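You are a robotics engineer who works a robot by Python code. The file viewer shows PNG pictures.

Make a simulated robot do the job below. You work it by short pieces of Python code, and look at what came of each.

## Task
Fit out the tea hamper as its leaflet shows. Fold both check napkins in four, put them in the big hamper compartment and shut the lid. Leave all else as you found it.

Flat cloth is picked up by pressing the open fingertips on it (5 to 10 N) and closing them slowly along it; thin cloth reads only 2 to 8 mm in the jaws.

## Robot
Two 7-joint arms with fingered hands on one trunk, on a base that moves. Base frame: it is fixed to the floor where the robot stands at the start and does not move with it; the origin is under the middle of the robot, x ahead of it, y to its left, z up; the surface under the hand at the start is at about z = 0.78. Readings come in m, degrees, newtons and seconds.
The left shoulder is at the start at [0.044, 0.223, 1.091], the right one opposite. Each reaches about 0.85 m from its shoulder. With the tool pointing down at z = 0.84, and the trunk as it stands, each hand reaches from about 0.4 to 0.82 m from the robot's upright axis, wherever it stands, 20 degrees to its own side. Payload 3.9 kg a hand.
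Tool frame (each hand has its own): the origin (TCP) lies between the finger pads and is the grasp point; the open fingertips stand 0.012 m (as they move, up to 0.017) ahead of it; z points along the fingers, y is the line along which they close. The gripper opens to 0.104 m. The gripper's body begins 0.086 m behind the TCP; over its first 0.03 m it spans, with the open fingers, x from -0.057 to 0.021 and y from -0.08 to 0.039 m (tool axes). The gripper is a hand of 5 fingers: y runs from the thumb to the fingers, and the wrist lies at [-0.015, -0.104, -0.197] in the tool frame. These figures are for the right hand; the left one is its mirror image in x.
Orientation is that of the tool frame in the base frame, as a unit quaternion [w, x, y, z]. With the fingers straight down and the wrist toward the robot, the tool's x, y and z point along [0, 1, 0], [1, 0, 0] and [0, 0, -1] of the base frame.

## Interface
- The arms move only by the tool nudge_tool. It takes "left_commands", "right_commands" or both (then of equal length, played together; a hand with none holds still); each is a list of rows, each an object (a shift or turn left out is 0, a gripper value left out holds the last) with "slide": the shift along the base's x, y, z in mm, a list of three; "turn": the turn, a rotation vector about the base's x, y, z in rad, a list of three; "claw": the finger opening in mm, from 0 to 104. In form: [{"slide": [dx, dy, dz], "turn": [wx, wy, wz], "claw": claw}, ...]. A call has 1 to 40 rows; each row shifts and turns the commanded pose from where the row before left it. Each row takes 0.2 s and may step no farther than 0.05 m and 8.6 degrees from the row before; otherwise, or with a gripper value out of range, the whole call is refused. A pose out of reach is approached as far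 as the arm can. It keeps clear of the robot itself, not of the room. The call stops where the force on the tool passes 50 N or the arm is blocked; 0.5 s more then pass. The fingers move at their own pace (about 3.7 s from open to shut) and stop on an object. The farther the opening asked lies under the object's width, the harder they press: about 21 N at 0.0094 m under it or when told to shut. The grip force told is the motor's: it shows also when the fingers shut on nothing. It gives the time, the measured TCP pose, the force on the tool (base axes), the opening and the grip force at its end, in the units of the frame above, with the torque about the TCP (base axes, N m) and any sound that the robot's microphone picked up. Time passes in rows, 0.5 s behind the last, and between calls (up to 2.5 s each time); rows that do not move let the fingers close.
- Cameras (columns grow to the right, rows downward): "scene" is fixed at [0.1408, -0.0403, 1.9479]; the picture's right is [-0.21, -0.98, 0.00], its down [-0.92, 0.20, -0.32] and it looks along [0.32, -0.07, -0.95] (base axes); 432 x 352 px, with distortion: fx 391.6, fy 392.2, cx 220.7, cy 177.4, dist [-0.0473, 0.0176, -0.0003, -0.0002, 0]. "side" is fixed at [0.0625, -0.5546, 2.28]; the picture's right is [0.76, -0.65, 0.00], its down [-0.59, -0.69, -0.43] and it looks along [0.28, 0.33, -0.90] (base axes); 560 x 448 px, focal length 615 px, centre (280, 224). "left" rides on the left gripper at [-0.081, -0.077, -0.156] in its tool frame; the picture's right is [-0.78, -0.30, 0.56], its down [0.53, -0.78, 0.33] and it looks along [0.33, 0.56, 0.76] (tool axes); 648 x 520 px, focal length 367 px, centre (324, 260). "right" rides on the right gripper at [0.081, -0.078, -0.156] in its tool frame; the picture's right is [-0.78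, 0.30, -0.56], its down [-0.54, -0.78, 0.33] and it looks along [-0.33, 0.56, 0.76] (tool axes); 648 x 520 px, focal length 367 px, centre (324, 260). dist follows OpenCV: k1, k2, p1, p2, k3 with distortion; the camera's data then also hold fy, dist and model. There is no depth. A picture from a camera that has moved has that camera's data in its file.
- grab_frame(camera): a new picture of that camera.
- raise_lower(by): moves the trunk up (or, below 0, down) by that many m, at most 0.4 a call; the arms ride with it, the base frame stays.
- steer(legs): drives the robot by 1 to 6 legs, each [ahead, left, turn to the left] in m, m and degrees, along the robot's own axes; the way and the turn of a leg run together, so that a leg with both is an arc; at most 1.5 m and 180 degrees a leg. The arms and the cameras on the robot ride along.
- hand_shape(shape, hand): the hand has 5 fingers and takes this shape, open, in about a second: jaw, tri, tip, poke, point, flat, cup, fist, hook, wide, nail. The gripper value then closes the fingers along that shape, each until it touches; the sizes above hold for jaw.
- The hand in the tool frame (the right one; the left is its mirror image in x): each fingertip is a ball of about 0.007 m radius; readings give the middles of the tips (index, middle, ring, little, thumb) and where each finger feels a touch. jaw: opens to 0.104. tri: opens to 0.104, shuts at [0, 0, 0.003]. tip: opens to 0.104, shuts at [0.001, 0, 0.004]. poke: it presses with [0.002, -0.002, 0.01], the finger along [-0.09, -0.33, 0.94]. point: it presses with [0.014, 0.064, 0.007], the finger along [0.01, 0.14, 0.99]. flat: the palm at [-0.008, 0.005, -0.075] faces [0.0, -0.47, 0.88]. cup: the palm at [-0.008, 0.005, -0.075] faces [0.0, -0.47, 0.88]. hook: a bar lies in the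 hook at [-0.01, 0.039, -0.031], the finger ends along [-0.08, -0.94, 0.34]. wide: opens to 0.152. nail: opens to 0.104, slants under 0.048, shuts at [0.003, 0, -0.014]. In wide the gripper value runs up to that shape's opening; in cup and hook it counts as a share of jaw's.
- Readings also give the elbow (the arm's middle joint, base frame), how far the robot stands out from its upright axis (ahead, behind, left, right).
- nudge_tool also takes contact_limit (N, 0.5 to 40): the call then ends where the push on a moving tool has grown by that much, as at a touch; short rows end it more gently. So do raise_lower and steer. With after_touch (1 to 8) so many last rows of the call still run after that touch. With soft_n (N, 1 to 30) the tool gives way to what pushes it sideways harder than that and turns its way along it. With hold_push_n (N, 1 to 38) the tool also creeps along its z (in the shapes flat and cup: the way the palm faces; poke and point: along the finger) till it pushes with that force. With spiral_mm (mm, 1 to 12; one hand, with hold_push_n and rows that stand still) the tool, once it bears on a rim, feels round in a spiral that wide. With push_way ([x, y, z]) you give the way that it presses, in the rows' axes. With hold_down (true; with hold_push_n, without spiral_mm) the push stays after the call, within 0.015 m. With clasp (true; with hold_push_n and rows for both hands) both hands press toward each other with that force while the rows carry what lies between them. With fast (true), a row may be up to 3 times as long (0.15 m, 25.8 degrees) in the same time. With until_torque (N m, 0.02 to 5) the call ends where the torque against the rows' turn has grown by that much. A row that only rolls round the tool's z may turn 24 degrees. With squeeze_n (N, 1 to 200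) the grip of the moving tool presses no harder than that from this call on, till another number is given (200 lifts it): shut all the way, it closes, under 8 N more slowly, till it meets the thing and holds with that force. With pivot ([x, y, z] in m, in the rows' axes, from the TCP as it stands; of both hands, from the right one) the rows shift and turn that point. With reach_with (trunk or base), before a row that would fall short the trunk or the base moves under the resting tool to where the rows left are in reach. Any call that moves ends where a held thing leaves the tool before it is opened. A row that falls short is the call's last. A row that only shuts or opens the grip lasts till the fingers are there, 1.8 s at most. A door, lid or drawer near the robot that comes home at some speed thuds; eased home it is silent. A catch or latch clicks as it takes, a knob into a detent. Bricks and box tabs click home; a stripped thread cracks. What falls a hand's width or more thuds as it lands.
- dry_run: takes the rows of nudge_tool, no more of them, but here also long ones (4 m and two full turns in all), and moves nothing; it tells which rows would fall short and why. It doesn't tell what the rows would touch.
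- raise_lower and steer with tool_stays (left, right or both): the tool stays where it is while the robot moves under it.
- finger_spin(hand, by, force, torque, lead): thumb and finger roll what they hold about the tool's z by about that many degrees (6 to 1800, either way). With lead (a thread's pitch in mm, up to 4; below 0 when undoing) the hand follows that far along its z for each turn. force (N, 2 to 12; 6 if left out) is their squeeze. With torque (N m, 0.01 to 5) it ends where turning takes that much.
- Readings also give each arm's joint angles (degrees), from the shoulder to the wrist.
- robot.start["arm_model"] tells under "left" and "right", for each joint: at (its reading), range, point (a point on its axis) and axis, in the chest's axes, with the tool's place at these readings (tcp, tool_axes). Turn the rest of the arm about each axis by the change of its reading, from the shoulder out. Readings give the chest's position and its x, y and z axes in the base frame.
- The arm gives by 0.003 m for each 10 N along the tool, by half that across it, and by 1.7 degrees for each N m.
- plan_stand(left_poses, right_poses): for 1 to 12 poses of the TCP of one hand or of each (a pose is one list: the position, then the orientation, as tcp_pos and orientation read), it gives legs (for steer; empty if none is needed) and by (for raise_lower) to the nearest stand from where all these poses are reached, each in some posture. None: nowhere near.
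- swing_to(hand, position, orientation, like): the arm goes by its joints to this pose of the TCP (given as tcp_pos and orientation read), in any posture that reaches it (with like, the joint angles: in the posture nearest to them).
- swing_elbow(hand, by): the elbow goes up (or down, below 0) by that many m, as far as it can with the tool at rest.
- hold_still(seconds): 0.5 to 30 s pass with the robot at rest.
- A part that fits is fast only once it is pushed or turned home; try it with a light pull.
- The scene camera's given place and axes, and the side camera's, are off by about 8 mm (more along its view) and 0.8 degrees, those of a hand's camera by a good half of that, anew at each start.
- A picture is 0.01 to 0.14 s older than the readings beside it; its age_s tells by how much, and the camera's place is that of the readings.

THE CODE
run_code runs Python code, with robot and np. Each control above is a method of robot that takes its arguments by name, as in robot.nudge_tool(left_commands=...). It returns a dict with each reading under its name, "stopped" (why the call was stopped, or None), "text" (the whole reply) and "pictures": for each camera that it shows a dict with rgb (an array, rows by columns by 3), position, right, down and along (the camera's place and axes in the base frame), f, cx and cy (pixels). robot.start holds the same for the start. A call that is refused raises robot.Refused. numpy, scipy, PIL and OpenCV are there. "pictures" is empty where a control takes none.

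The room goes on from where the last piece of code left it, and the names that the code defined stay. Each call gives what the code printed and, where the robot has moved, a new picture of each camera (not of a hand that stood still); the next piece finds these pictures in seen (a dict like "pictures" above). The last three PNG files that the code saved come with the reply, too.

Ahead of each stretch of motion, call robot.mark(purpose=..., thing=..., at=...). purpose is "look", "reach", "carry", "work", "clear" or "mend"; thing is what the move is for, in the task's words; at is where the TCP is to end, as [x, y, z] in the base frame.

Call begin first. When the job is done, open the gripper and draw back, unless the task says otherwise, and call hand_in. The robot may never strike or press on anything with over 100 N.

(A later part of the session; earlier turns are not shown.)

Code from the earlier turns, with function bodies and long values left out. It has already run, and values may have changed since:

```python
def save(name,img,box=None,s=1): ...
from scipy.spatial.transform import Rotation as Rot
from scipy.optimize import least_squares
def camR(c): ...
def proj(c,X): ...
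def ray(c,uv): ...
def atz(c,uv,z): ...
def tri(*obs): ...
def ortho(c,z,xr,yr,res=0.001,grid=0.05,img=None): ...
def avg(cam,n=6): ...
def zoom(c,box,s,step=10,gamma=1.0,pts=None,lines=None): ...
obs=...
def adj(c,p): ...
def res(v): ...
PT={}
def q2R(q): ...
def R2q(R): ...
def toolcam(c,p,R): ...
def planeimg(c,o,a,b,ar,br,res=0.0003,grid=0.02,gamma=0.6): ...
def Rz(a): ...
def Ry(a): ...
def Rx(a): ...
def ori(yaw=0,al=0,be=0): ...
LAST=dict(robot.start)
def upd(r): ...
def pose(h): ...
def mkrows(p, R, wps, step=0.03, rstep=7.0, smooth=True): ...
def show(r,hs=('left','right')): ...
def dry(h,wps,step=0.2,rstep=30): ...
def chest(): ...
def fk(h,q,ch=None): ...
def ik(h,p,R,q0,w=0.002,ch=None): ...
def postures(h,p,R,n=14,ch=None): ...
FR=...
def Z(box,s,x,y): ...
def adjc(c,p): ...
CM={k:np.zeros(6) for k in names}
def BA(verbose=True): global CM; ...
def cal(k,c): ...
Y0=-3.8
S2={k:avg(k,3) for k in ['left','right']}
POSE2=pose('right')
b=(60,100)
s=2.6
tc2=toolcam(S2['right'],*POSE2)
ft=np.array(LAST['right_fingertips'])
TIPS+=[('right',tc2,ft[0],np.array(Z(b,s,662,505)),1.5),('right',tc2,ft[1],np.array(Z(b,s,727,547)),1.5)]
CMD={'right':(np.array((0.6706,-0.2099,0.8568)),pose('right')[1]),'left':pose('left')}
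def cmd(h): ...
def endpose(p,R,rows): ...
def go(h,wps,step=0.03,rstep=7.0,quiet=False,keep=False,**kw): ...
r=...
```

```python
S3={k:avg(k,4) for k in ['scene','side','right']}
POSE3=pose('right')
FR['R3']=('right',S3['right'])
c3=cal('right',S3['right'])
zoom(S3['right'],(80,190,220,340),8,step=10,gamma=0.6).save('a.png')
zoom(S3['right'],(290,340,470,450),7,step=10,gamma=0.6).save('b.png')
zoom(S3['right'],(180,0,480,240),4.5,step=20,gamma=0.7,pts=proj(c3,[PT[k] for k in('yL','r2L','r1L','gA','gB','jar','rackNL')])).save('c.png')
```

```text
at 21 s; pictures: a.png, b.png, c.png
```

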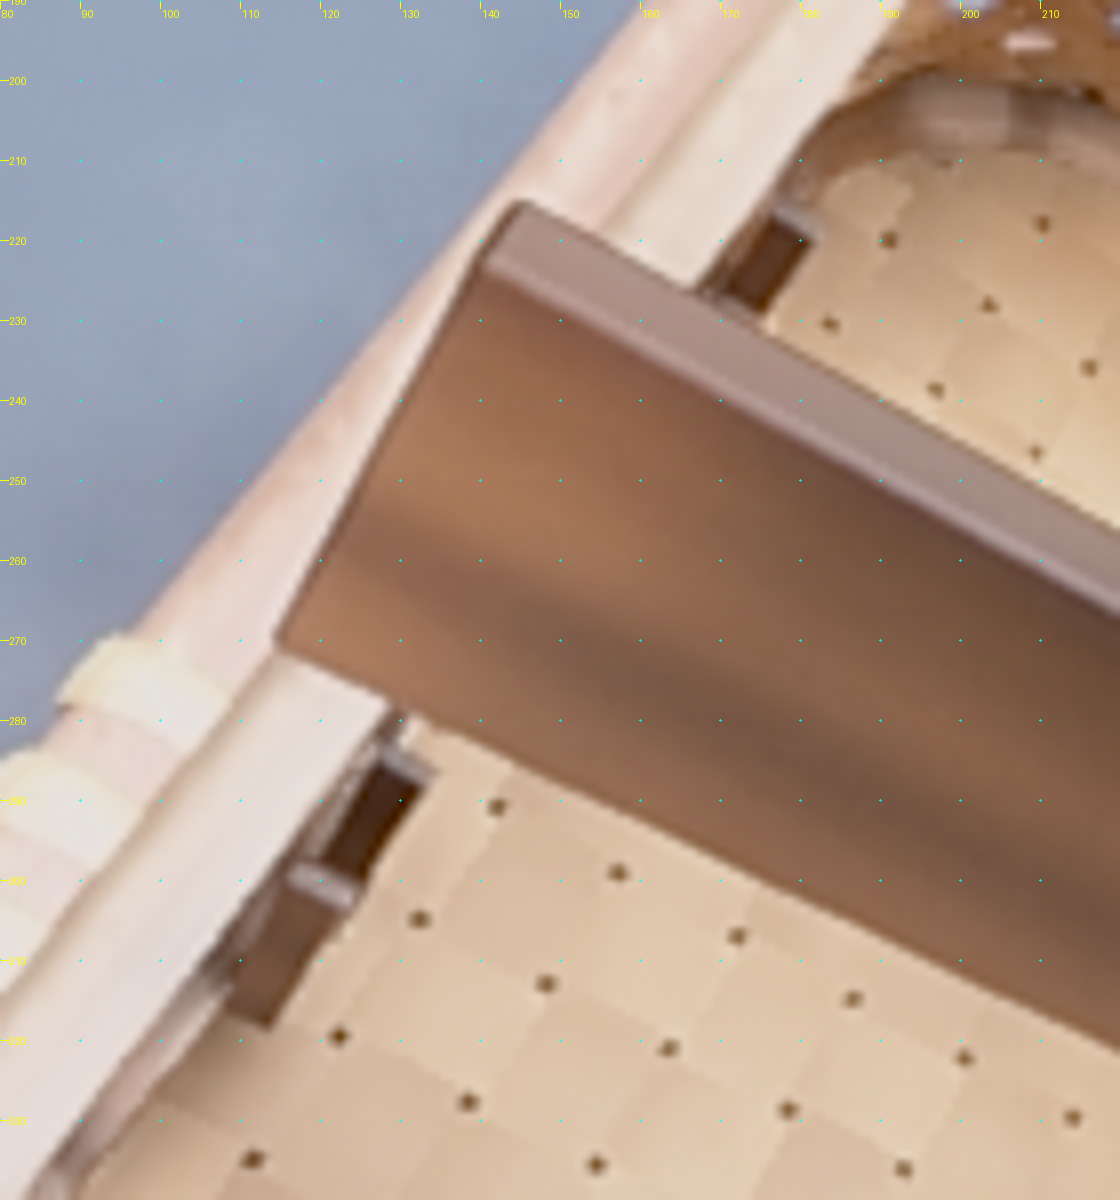

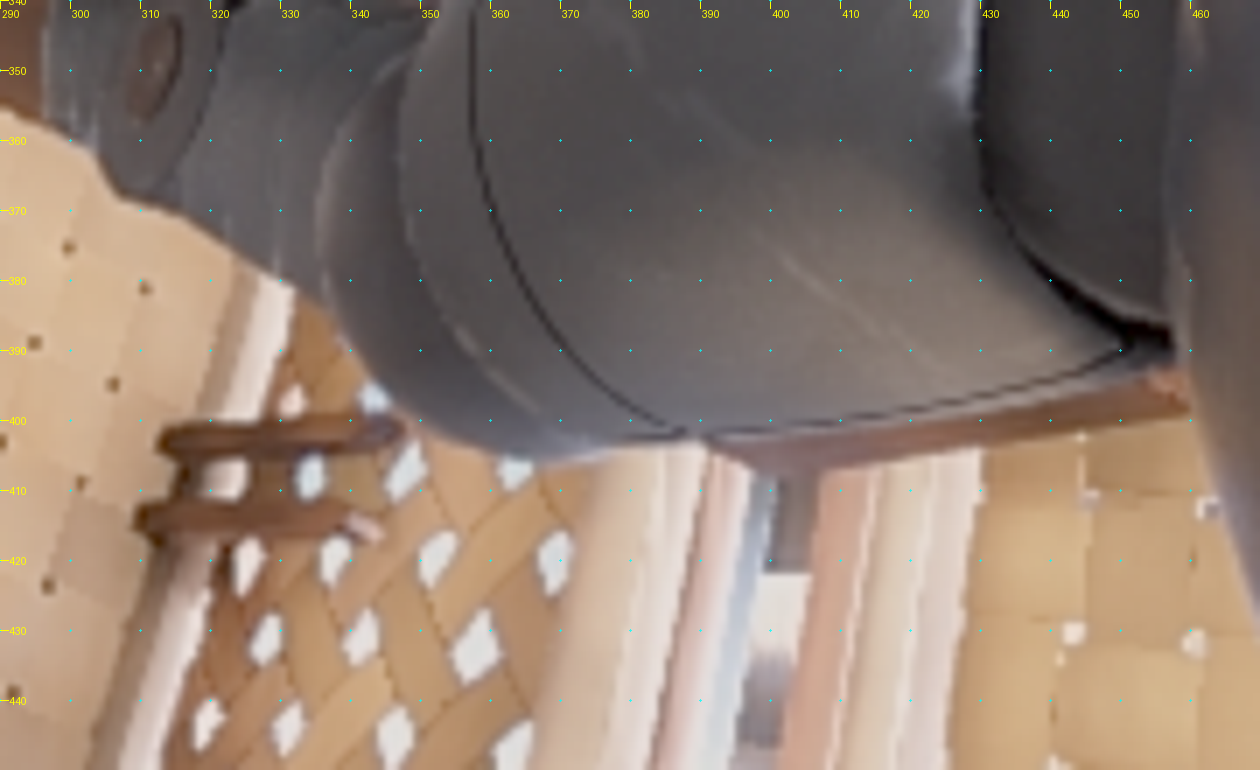

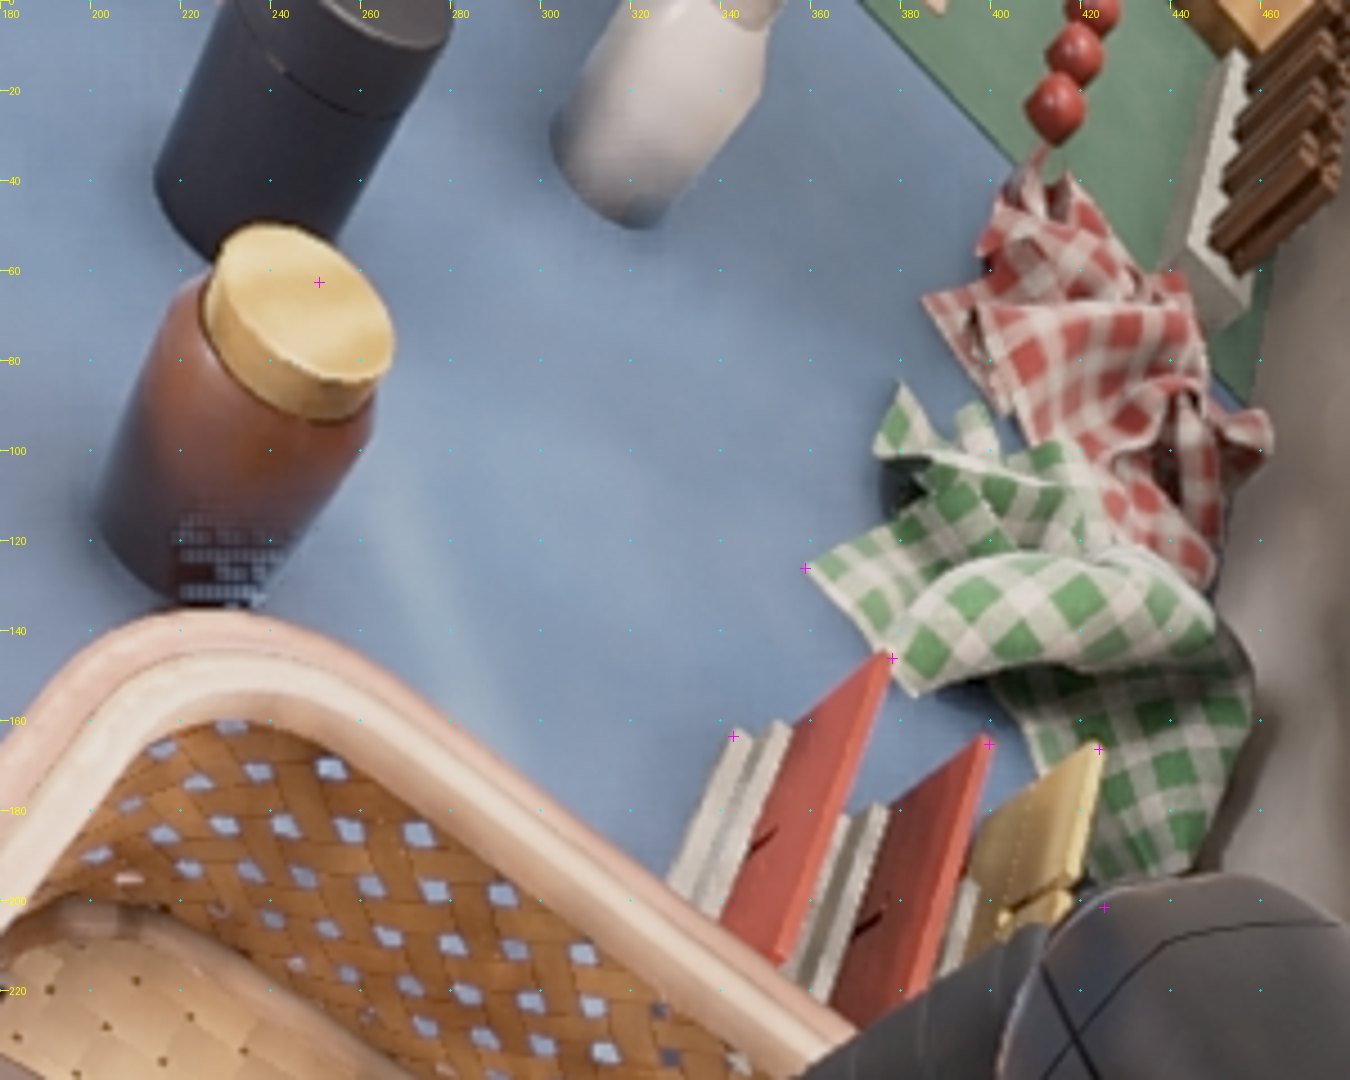

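```python
for n,u in dict(yL=(423.8,165.1),r2L=(398.7,163.8),r1L=(376.9,144.7),gA=(358.9,126),jar=(247.6,67.6),r1R=(353.6,214),rackNL=(343.3,162)).items(): obs[n]['R3']=u
obs['bdLt']={'R3':(345.4,401.1),'side':(419,325.7),'right':(390,312)}
obs['bdRt']={'R3':(342,415.3),'side':(421.9,328.9)}
obs['bdLb']={'R3':(313.1,402.9),'side':(414.6,331.4),'right':(363.8,320.5)}
obs['bdRb']={'R3':(309.6,414.6),'side':(417.4,334.6),'right':(369.5,324.5)}
obs['byLt']={'right':(351.3,281.3),'side':(401.9,303.6)}
obs['byRt']={'right':(357,287.3),'side':(404.6,306.9)}
obs['byLb']={'right':(327.5,293.5),'side':(397.1,310)}
obs['byRb']={'right':(333.5,298),'side':(400,313.3)}
CS=BA(['yL','yR','ys1','ys2','r1L','r1R','r2L','r2R','gA','jar','bdLt','bdRt','bdLb','bdRb','byLt','byRt','byLb','byRb'])
c3=CS['R3']
for z in (0.830,0.835):
    print(z,[atz(c3,u,z) for u in [(130.4,285.4),(120.4,300.6),(179.1,217.8),(345.4,401.1),(342,415.3)]])
print(atz(c3,(113.8,318.5),0.785),atz(c3,(113.8,318.5),0.79))
zoom(S3['scene'],(310,110,400,215),11).save('a.png')
zoom(S3['side'],(345,300,445,400),11).save('b.png')
```

```text
scene [ 1.1 -9.5 -0.9] [-0.21  0.21  0.18]
side [-1.8  1.5 10.6] [-0.01 -0.28 -0.11]
left [-3.4  2.3 14.7] [-0.1   0.17  0.09]
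right [ 1.  -2.6  0.2] [-0.02 -0.09 -0.27]
gA [ 0.553  -0.0562  0.7806] {'scene': [-0.1, 0.3], 'side': [0.3, -0.1], 'right': [-0.1, 0.1], 'left': [-0.1, -0.3], 'R3': [-0.3, -0.3]}
yL [ 0.6434 -0.1112  0.835 ] {'scene': [0.4, 0.0], 'side': [-0.1, -0.2], 'right': [-0.1, 0.0], 'left': [0.3, 0.1], 'R1': [0.3, 1.1], 'R2': [-0.2, -0.4], 'R3': [0.2, 0.2]}
yR [ 0.6305 -0.3058  0.8346] {'scene': [-0.2, 0.1], 'side': [-0.0, 0.6], 'right': [-0.1, -0.1], 'R1': [0.3, -0.1], 'R2': [-0.0, -0.0]}
r2L [ 0.6015 -0.1447  0.835 ] {'side': [-0.2, -0.4], 'right': [-0.5, -0.1], 'left': [0.1, 0.4], 'scene': [0.1, -0.1], 'R1': [0.2, 0.3], 'R2': [0.1, 0.0], 'R3': [0.9, 0.4]}
r1L [ 0.5619 -0.1421  0.8353] {'side': [0.1, -0.2], 'right': [0.1, -0.1], 'left': [0.3, 0.1], 'scene': [0.0, 0.1], 'R1': [-0.4, 0.0], 'R3': [1.0, 0.3]}
r1R [ 0.5546 -0.265   0.833 ] {'right': [0.1, 0.1], 'scene': [-0.1, 0.1], 'R1': [-0.0, -0.1], 'R3': [-0.0, -0.0]}
r2R [ 0.5964 -0.2686  0.8297] {'right': [-0.3, 0.7], 'scene': [-0.0, -0.0], 'R1': [0.2, -0.5]}
jar [ 0.3863 -0.2085  0.8586] {'scene': [-0.1, 0.4], 'right': [0.1, 0.1], 'R3': [0.2, 0.0]}
ys1 [ 0.6394 -0.1738  0.8347] {'R1': [-0.9, -0.1], 'right': [0.2, 0.0], 'left': [-0.8, -0.2], 'R2': [0.3, 0.4]}
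ys2 [ 0.6361 -0.2428  0.8332] {'R1': [-0.2, -0.1], 'right': [-0.3, 0.6], 'R2': [0.2, -0.1]}
bdLt [ 0.5913 -0.4568  0.8367] {'R3': [-0.5, 0.0], 'side': [0.0, -0.7], 'right': [0.3, -0.1]}
bdRt [ 0.5891 -0.4691  0.8399] {'R3': [-0.1, -0.3], 'side': [0.5, 0.1]}
bdLb [ 0.591  -0.4566  0.7857] {'R3': [-0.1, 0.1], 'side': [-0.0, -0.6], 'right': [0.0, 0.2]}
bdRb [ 0.5907 -0.4674  0.7851] {'R3': [-0.1, -0.1], 'side': [0.2, -0.4], 'right': [-0.0, 0.3]}
byLt [ 0.5989 -0.3926  0.8342] {'right': [0.0, -0.3], 'side': [-0.1, 0.3]}
byRt [ 0.5975 -0.4032  0.8329] {'right': [0.1, -0.5], 'side': [-0.1, 0.6]}
byLb [ 0.5954 -0.3912  0.7872] {'right': [0.0, -0.2], 'side': [-0.1, 0.2]}
byRb [ 0.595  -0.4018  0.7865] {'right': [0.0, -0.2], 'side': [-0.1, 0.2]}
0.83 [array([ 0.3982, -0.4405,  0.83  ]), array([ 0.3979, -0.453 ,  0.83  ]), array([ 0.4028, -0.3743,  0.83  ]), array([ 0.5965, -0.4548,  0.83  ]), array([ 0.5961, -0.467 ,  0.83  ])]
0.835 [array([ 0.3983, -0.4422,  0.835 ]), array([ 0.398 , -0.4544,  0.835 ]), array([ 0.4028, -0.3771,  0.835 ]), array([ 0.5931, -0.4562,  0.835 ]), array([ 0.5926, -0.4681,  0.835 ])]
[ 0.3998 -0.455   0.785 ] [ 0.3998 -0.4562  0.79  ]
at 21 s; pictures: a.png, b.png
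```

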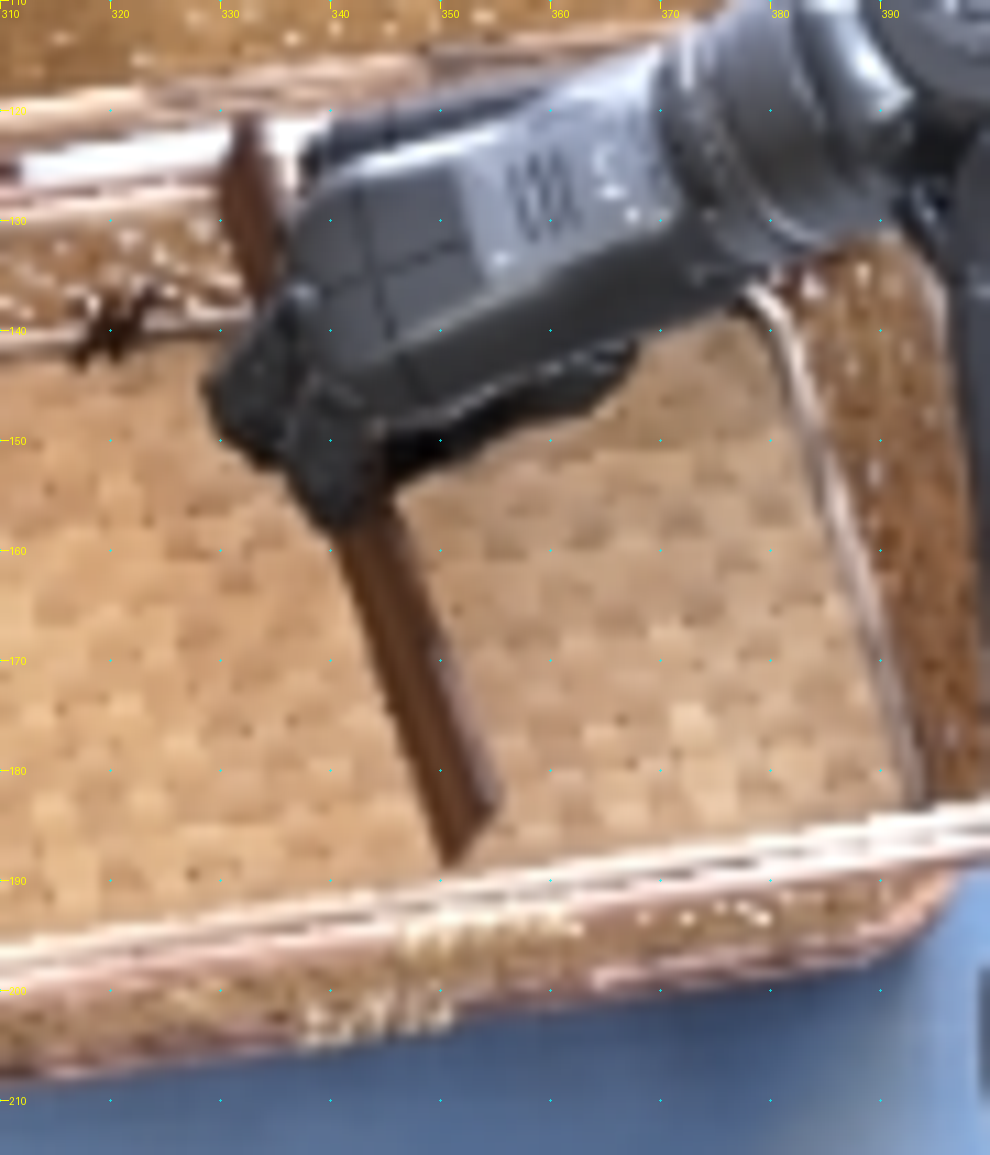

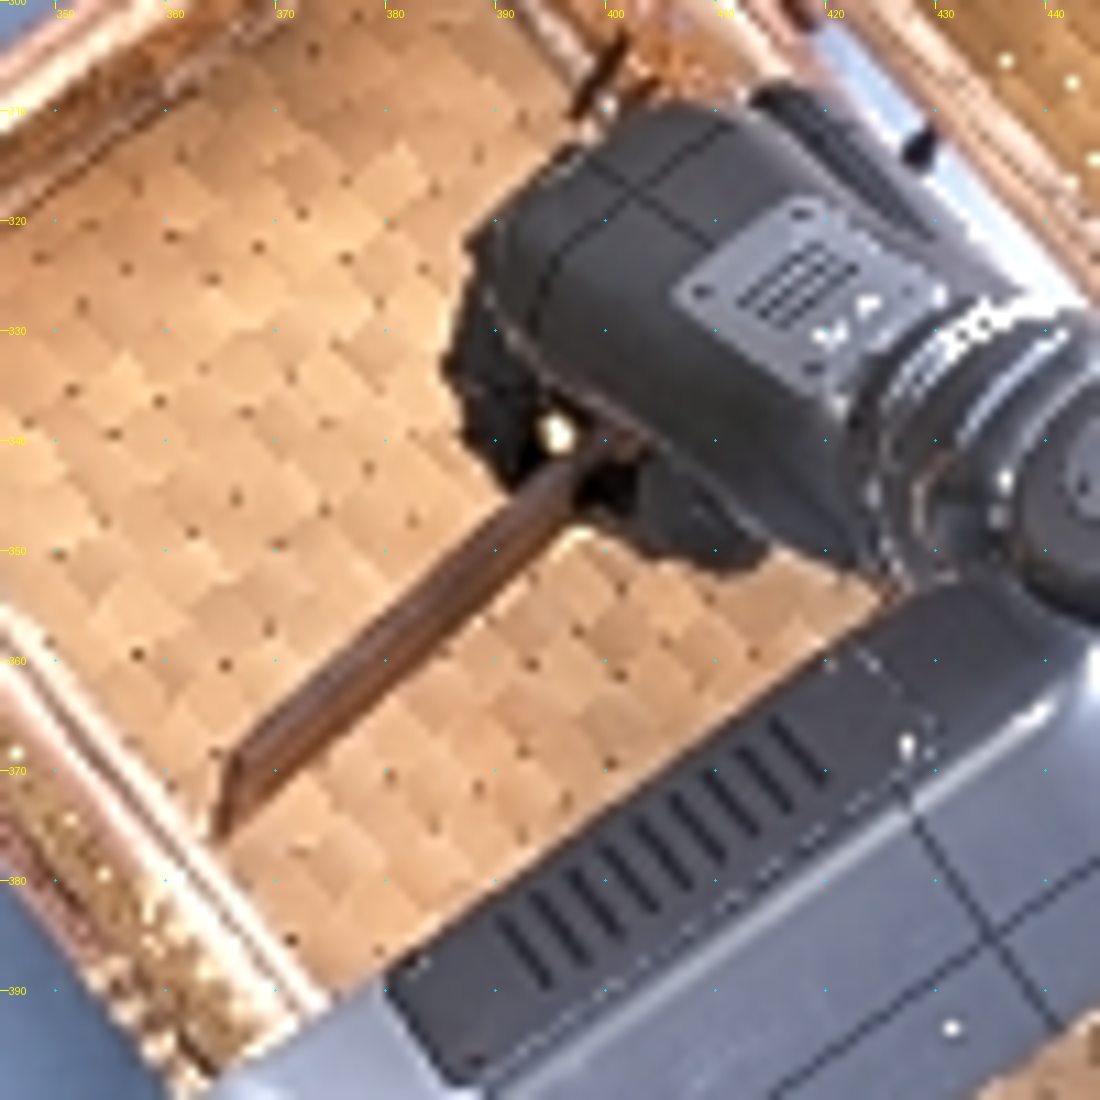

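```python
def fitplate(L,H,T,ob,tp,tR,ymid=-0.0006,x0=(0,0,0.014)):
    # plate frame ~ tool frame: x along, y across, z down ; origin centre
    def f(v):
        R=Rot.from_rotvec(v[3:6]).as_matrix(); r=[]
        for c,pl,u,sg in ob:
            X=tp+tR@(v[:3]+R@(np.array(pl)*[L/2,T/2,H/2])); r+=list((proj(c,X)[0]-u)/sg)
        r.append((R[:,1]@(np.array((0,ymid,0.003))-v[:3]))/0.0006)
        r+=list(v[3:6]/np.radians([10,5,3])); r+=list((v[:3]-x0)/0.01)
        return np.array(r)
    s=least_squares(f,np.r_[x0,0,0,0],x_scale=0.001)
    print('centre(tool)',s.x[:3],'rot',np.degrees(s.x[3:6]).round(2),'res',s.fun[:2*len(ob)+1].round(1))
    return s.x[:3],Rot.from_rotvec(s.x[3:6]).as_matrix()
sc=CS['scene'];sd=CS['side']
ob=[(c3,(1,0,-1),(142.5,219),0.7),(c3,(1,-1,1),(114.3,270.4),0.7),(c3,(-1,-1,1),(398.6,407.6),1.5),
(sc,(1,0,-1),(355.2,183.3),0.6),(sc,(1,1,1),(350.9,188.7),0.6),(sc,(-1,0,-1),(332.5,120.5),0.6),(sd,(1,0,-1),(366,369.3),0.6),(sd,(1,-1,1),(364.9,376.4),0.6)]
pc,pRt=fitplate(0.195,0.05,0.006,ob,*POSE3)
def platecorners(pc,pRt,L,H,tp,tR): return np.array([tp+tR@(pc+pRt@np.array((a*L/2,0,b*H/2))) for a,b in((1,-1),(1,1),(-1,1),(-1,-1))])
print(platecorners(pc,pRt,0.195,0.05,*POSE3))
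```

```text
centre(tool) [ 0.0011 -0.0005  0.0125] rot [ 3.62  1.9  -3.29] res [-0.4 -0.1 -0.6  0.1 -0.3  0.3  0.1 -0.6 -2.   0.7  1.2 -1.5  1.7 -1.3  0.9 -0.4 -1.3]
[[ 0.3917 -0.459   0.9657]
 [ 0.39   -0.4622  0.9159]
 [ 0.5849 -0.4637  0.9094]
 [ 0.5866 -0.4605  0.9593]]
at 21 s; pictures: none, as the robot has not moved
```

```python
for u in [(130,277.5),(167.5,226.3),(83.8,338.8)]: print('front',atz(c3,u,0.885))
for u in [(370,440),(375.7,407),(382,440),(388,407)]: print('back',atz(c3,u,0.88),atz(c3,u,0.89))
def boxlines(c,pc,pRt,L,H,T,tp,tR):
    V=lambda a,b,d: proj(c,tp+tR@(pc+pRt@np.array((a*L/2,b*T/2,d*H/2))))[0]
    return [[V(1,-1,-1),V(-1,-1,-1),V(-1,-1,1),V(1,-1,1),V(1,-1,-1),V(1,1,-1),V(-1,1,-1)]]
zoom(S3['right'],(100,190,480,440),3.6,step=20,gamma=0.6,lines=boxlines(c3,pc,pRt,0.195,0.05,0.006,*POSE3)).save('a.png')
ortho(c3,0.888,(0.36,0.63),(-0.56,-0.29),0.0003,0.01).save('b.png')
```

```text
front [ 0.3968 -0.4543  0.885 ]
front [ 0.3995 -0.4146  0.885 ]
front [ 0.3936 -0.4931  0.885 ]
back [ 0.5895 -0.4868  0.88  ] [ 0.5813 -0.4888  0.89  ]
back [ 0.5898 -0.4635  0.88  ] [ 0.5816 -0.4664  0.89  ]
back [ 0.6006 -0.4838  0.88  ] [ 0.5919 -0.4858  0.89  ]
back [ 0.6018 -0.4596  0.88  ] [ 0.593  -0.4627  0.89  ]
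at 21 s; pictures: a.png, b.png
```

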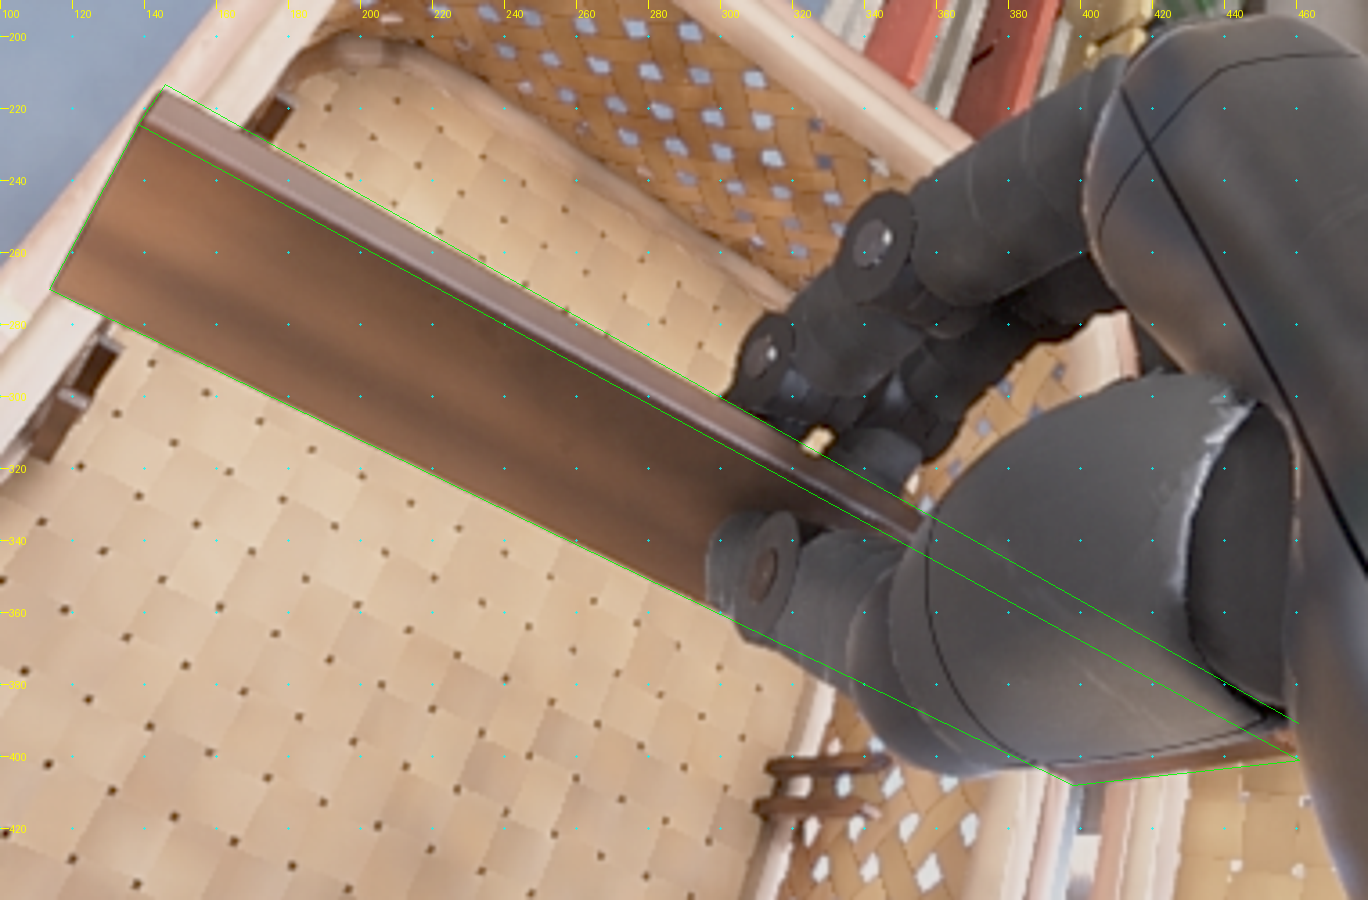

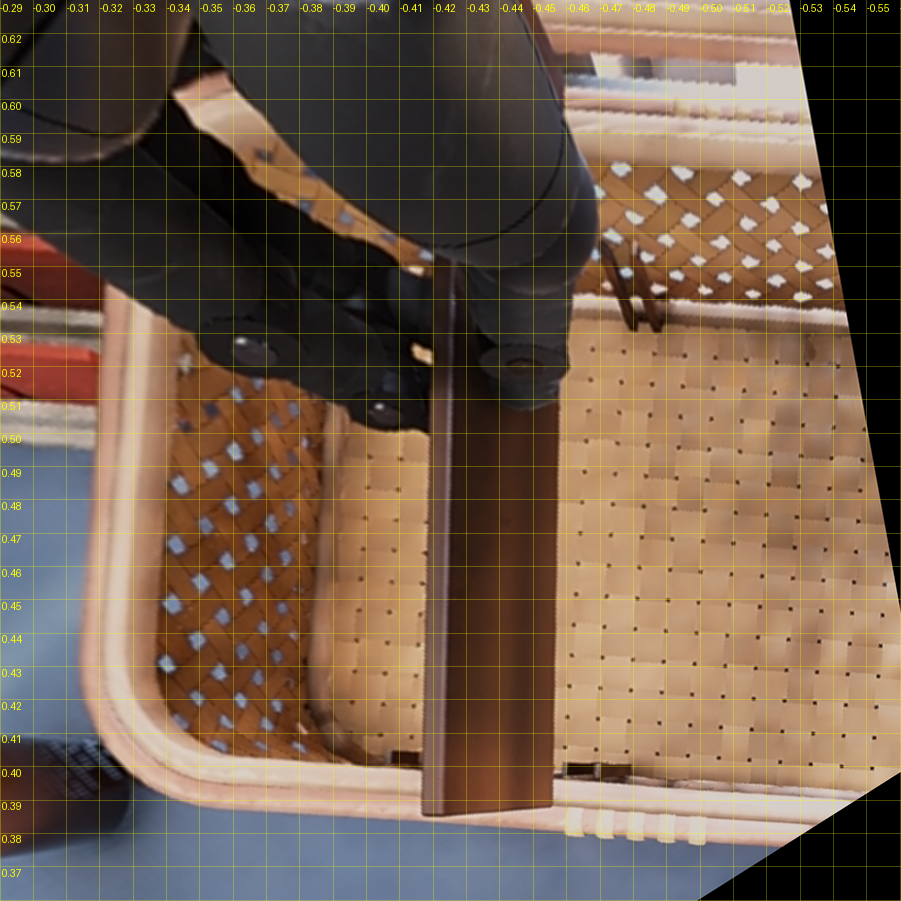

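```python
pc,pRt=fitplate(0.195,0.05,0.005,ob,*POSE3)
YH=-4.05
def toolfor(pw,Rw,pc,pRt):
    R=Rw@pRt.T; return np.array(pw)-R@pc,R
p,R=toolfor((0.4953,-0.4553,0.932),ori(90+YH),pc,pRt)
p2,_=toolfor((0.4953,-0.4553,0.868),ori(90+YH),pc,pRt)
r=go('right',[dict(p=p,R=R,n=2),dict(p=p2,n=5)],contact_limit=3)
S4={k:avg(k,3) for k in ['scene','side','right']}; POSE4=pose('right'); c4=cal('right',S4['right'])
print(platecorners(pc,pRt,0.195,0.05,*POSE4))
zoom(S4['right'],(70,190,480,460),3.4,step=20,gamma=0.6,lines=boxlines(c4,pc,pRt,0.195,0.05,0.005,*POSE4)).save('a.png')
```

```text
centre(tool) [ 0.0011 -0.0006  0.0127] rot [ 4.22  1.84 -3.28] res [-0.4 -0.1 -0.5  0.1 -0.4  0.3 -0.  -0.5 -1.5  0.6  1.1 -1.4  1.5 -1.3  0.8 -0.4 -1.2]
t 25.4 stopped: None
right [ 0.4952 -0.4559  0.8813] y [0.126 0.989 0.072] z [ 0.044  0.067 -0.997] F [-0.1, 0.2, -0.5] M [-0.01, -0.01, -0.01] w 0.0003 g 18.0 q [78.1, 65.7, -63.0, 60.6, 119.5, -92.1, -88.1] el [0.19, -0.514, 1.052]
   right_touch : [[0.0101, 0.0006, 0.0027], [-0.0091, 0.0027, 0.0032], None, None, [0.0013, -0.0037, 0.0024]]
   right joints allow a turn about the tool's z of : [250.0, -80.0]
[[ 0.3972 -0.4485  0.893 ]
 [ 0.3975 -0.4487  0.843 ]
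 [ 0.592  -0.4625  0.8441]
 [ 0.5917 -0.4624  0.8941]]
at 25 s; pictures: scene, right, side, a.png
```

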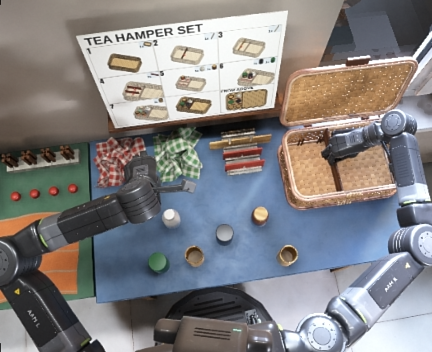

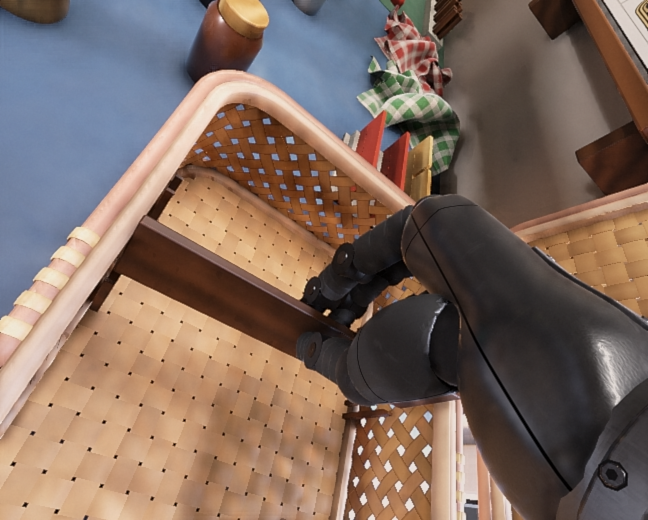

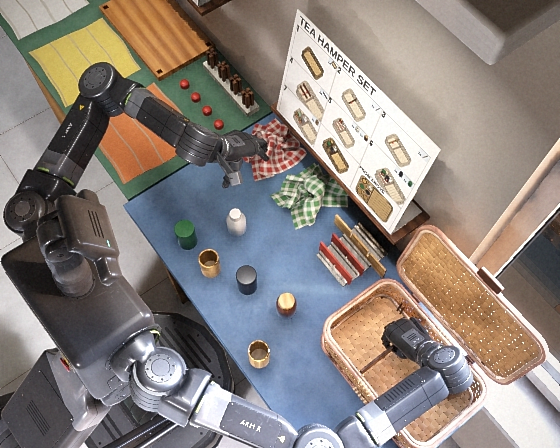

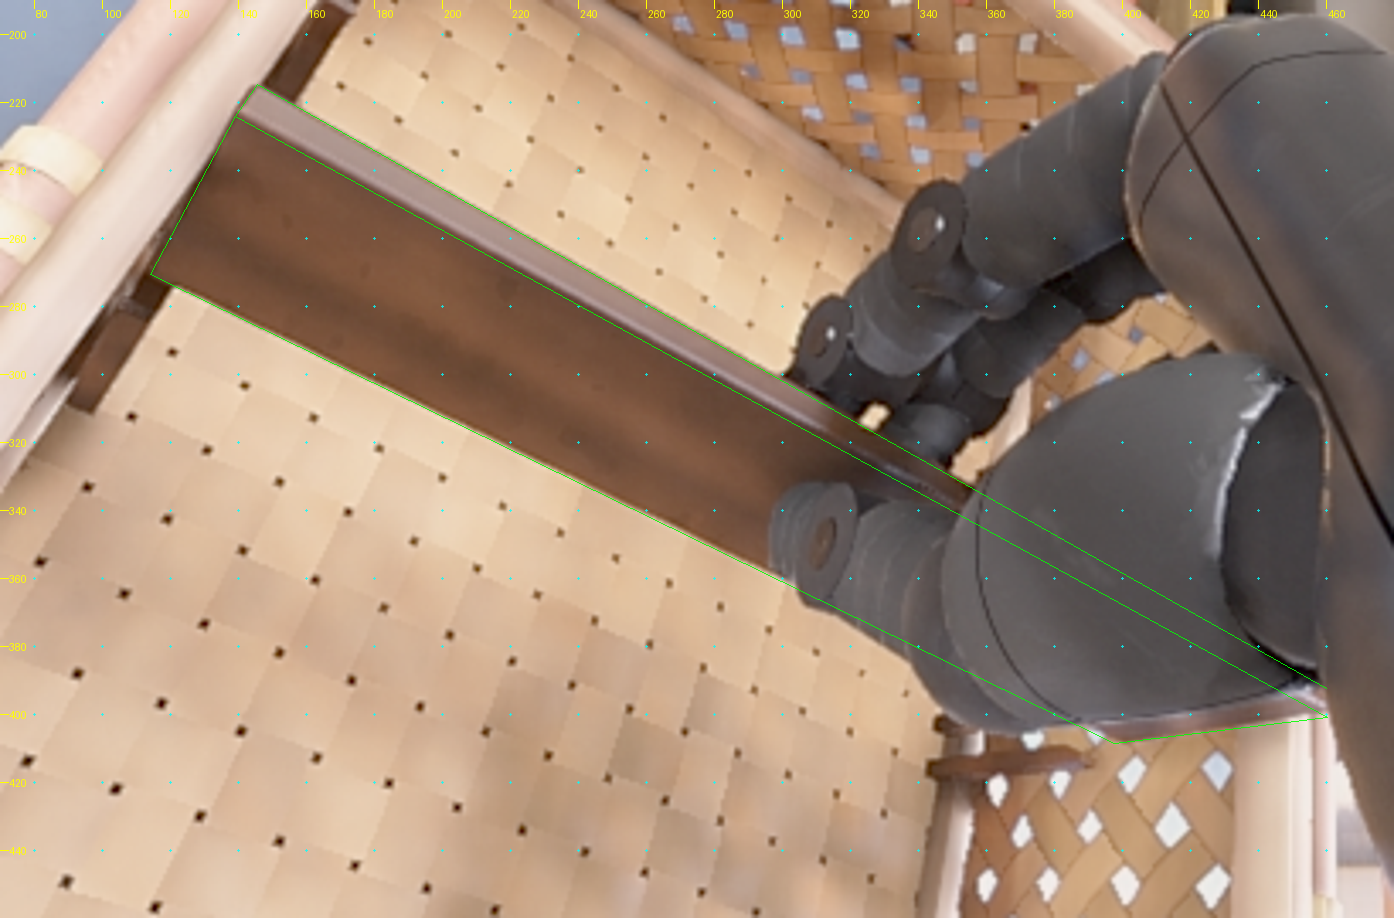

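```python
print(tri((c3,np.array((120.4,300.6))),(c4,np.array((105.9,279.1)))))
print(tri((c3,np.array((342,415.3))),(c4,np.array((388.5,412)))))
print(atz(c4,(105.9,279.1),0.835),atz(c4,(388.5,412),0.835))
zoom(S4['right'],(80,160,200,320),7,step=10,gamma=0.5,pts=proj(c4,[(0.3983,-0.4422,0.835),(0.398,-0.4544,0.835),(0.4028,-0.3771,0.835)])).save('a.png')
zoom(S4['right'],(335,385,425,435),12,step=10,gamma=0.5,pts=proj(c4,[(0.5931,-0.4562,0.835),(0.5926,-0.4681,0.835)])).save('b.png')
```

```text
(array([ 0.397 , -0.456 ,  0.8414]), [[-1.5, -0.8], [2.2, 1.1]])
(array([ 0.5917, -0.4675,  0.8358]), [[-0.0, -1.1], [0.2, 1.3]])
[ 0.3959 -0.4534  0.835 ] [ 0.5923 -0.4664  0.835 ]
at 25 s; pictures: a.png, b.png
```

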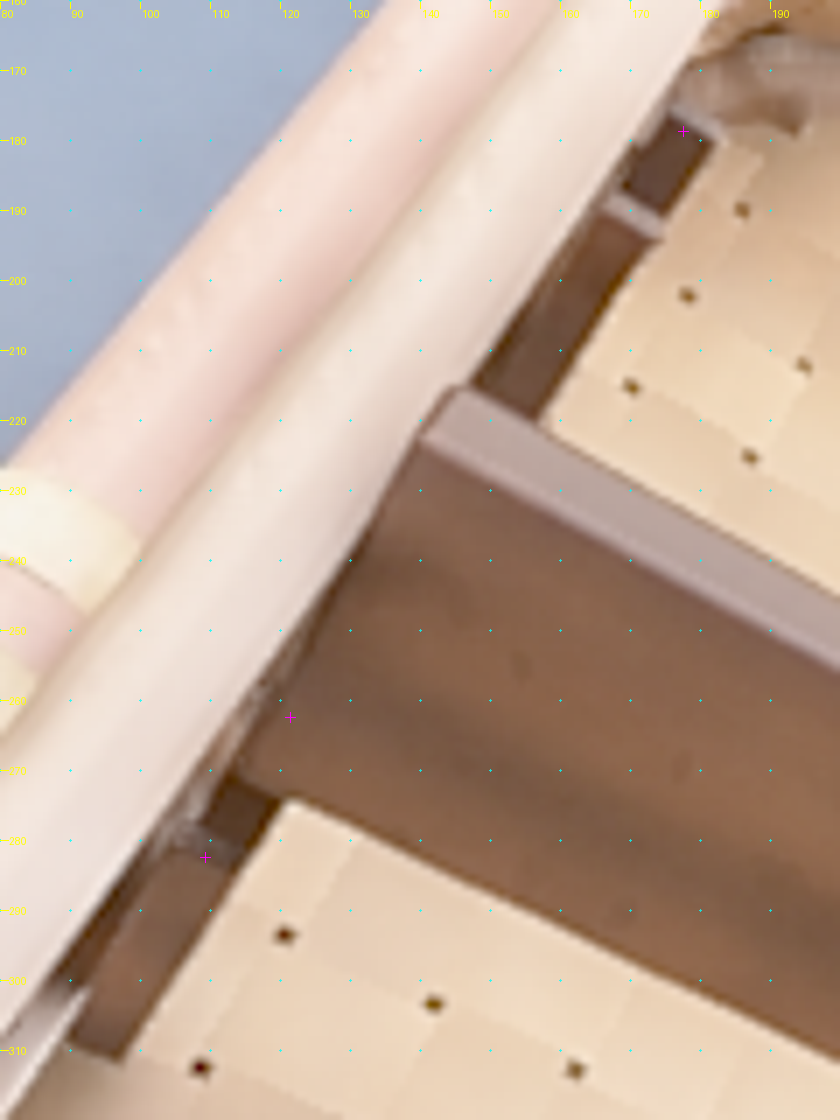

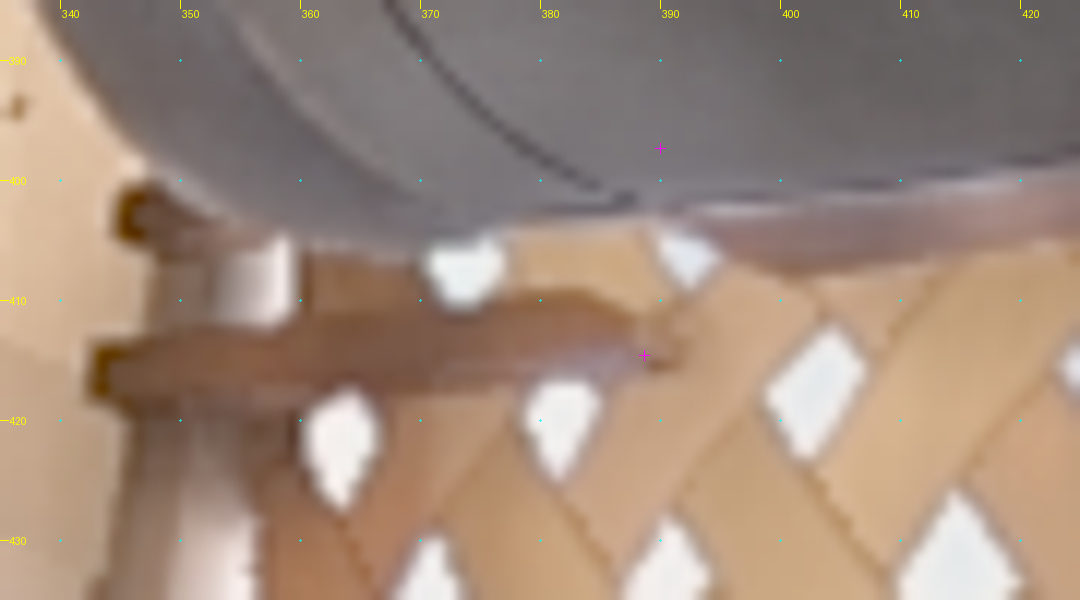

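```python
p3,_=toolfor((0.4955,-0.4549,0.806),ori(90+YH),pc,pRt)
pm,_=toolfor((0.4955,-0.4549,0.862),ori(90+YH),pc,pRt)
r=go('right',[dict(p=pm,n=1),dict(p=p3,n=10)],contact_limit=4)
print(platecorners(pc,pRt,0.195,0.05,*pose('right')))
c=cal('right',r['pictures']['right'])
zoom(c,(70,190,480,460),3.4,step=20,gamma=0.6,lines=boxlines(c,pc,pRt,0.195,0.05,0.005,*pose('right'))).save('a.png')
```

```text
t 28.5 stopped: stopped in row 11 (right hand): the force on the tool changed by as much as was asked; the commanded pose now lies on the row's line, as far along as the tool got
right [ 0.496  -0.4552  0.8247] y [0.126 0.989 0.072] z [ 0.042  0.067 -0.997] F [0.3, 0.6, 1.0] M [-0.02, 0.04, 0.01] w 0.0003 g 18.3 q [73.3, 64.6, -66.0, 58.6, 121.4, -86.5, -93.6] el [0.191, -0.511, 1.036]
   right_touch : [[0.0101, 0.0012, 0.003], [-0.0094, 0.0024, 0.0034], None, None, [0.0005, -0.0035, 0.0025]]
   right joints allow a turn about the tool's z of : [250.0, -80.0]
   stopped in row 11 (right hand) : the force on the tool changed by as much as was asked; the commanded pose now lies on the row's line, as far along as the tool got
[[ 0.398  -0.4478  0.8366]
 [ 0.3982 -0.448   0.7866]
 [ 0.5927 -0.4618  0.7873]
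 [ 0.5925 -0.4617  0.8373]]
Traceback (most recent call last):
  File "code27", line 6, in <module>
    c=cal('right',r['pictures']['right'])
                  ~~~~~~~~~~~~~^^^^^^^^^
KeyError: 'right'
at 29 s; pictures: scene, right, side
```

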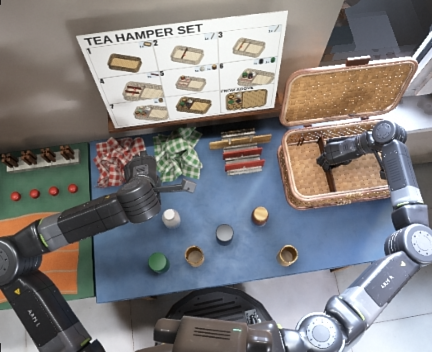

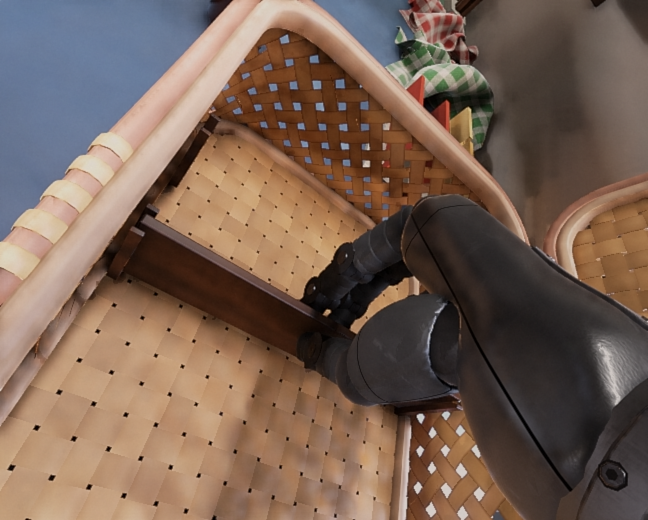

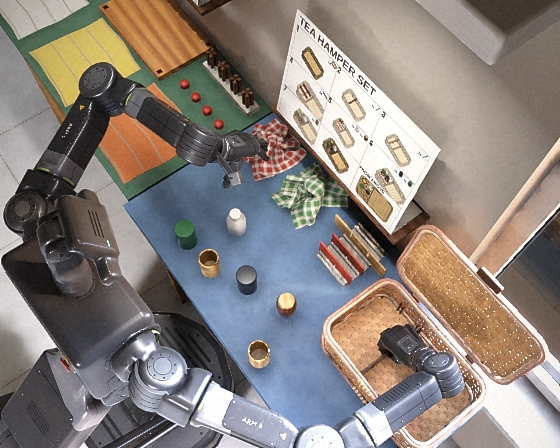

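```python
S5={k:avg(k,3) for k in ['right']}; POSE5=pose('right'); c5=cal('right',S5['right'])
zoom(c5,(80,100,260,310),6,step=10,gamma=0.5).save('a.png')
zoom(c5,(380,380,480,440),10,step=10,gamma=0.5).save('b.png')
```

```text
at 29 s; pictures: a.png, b.png
```

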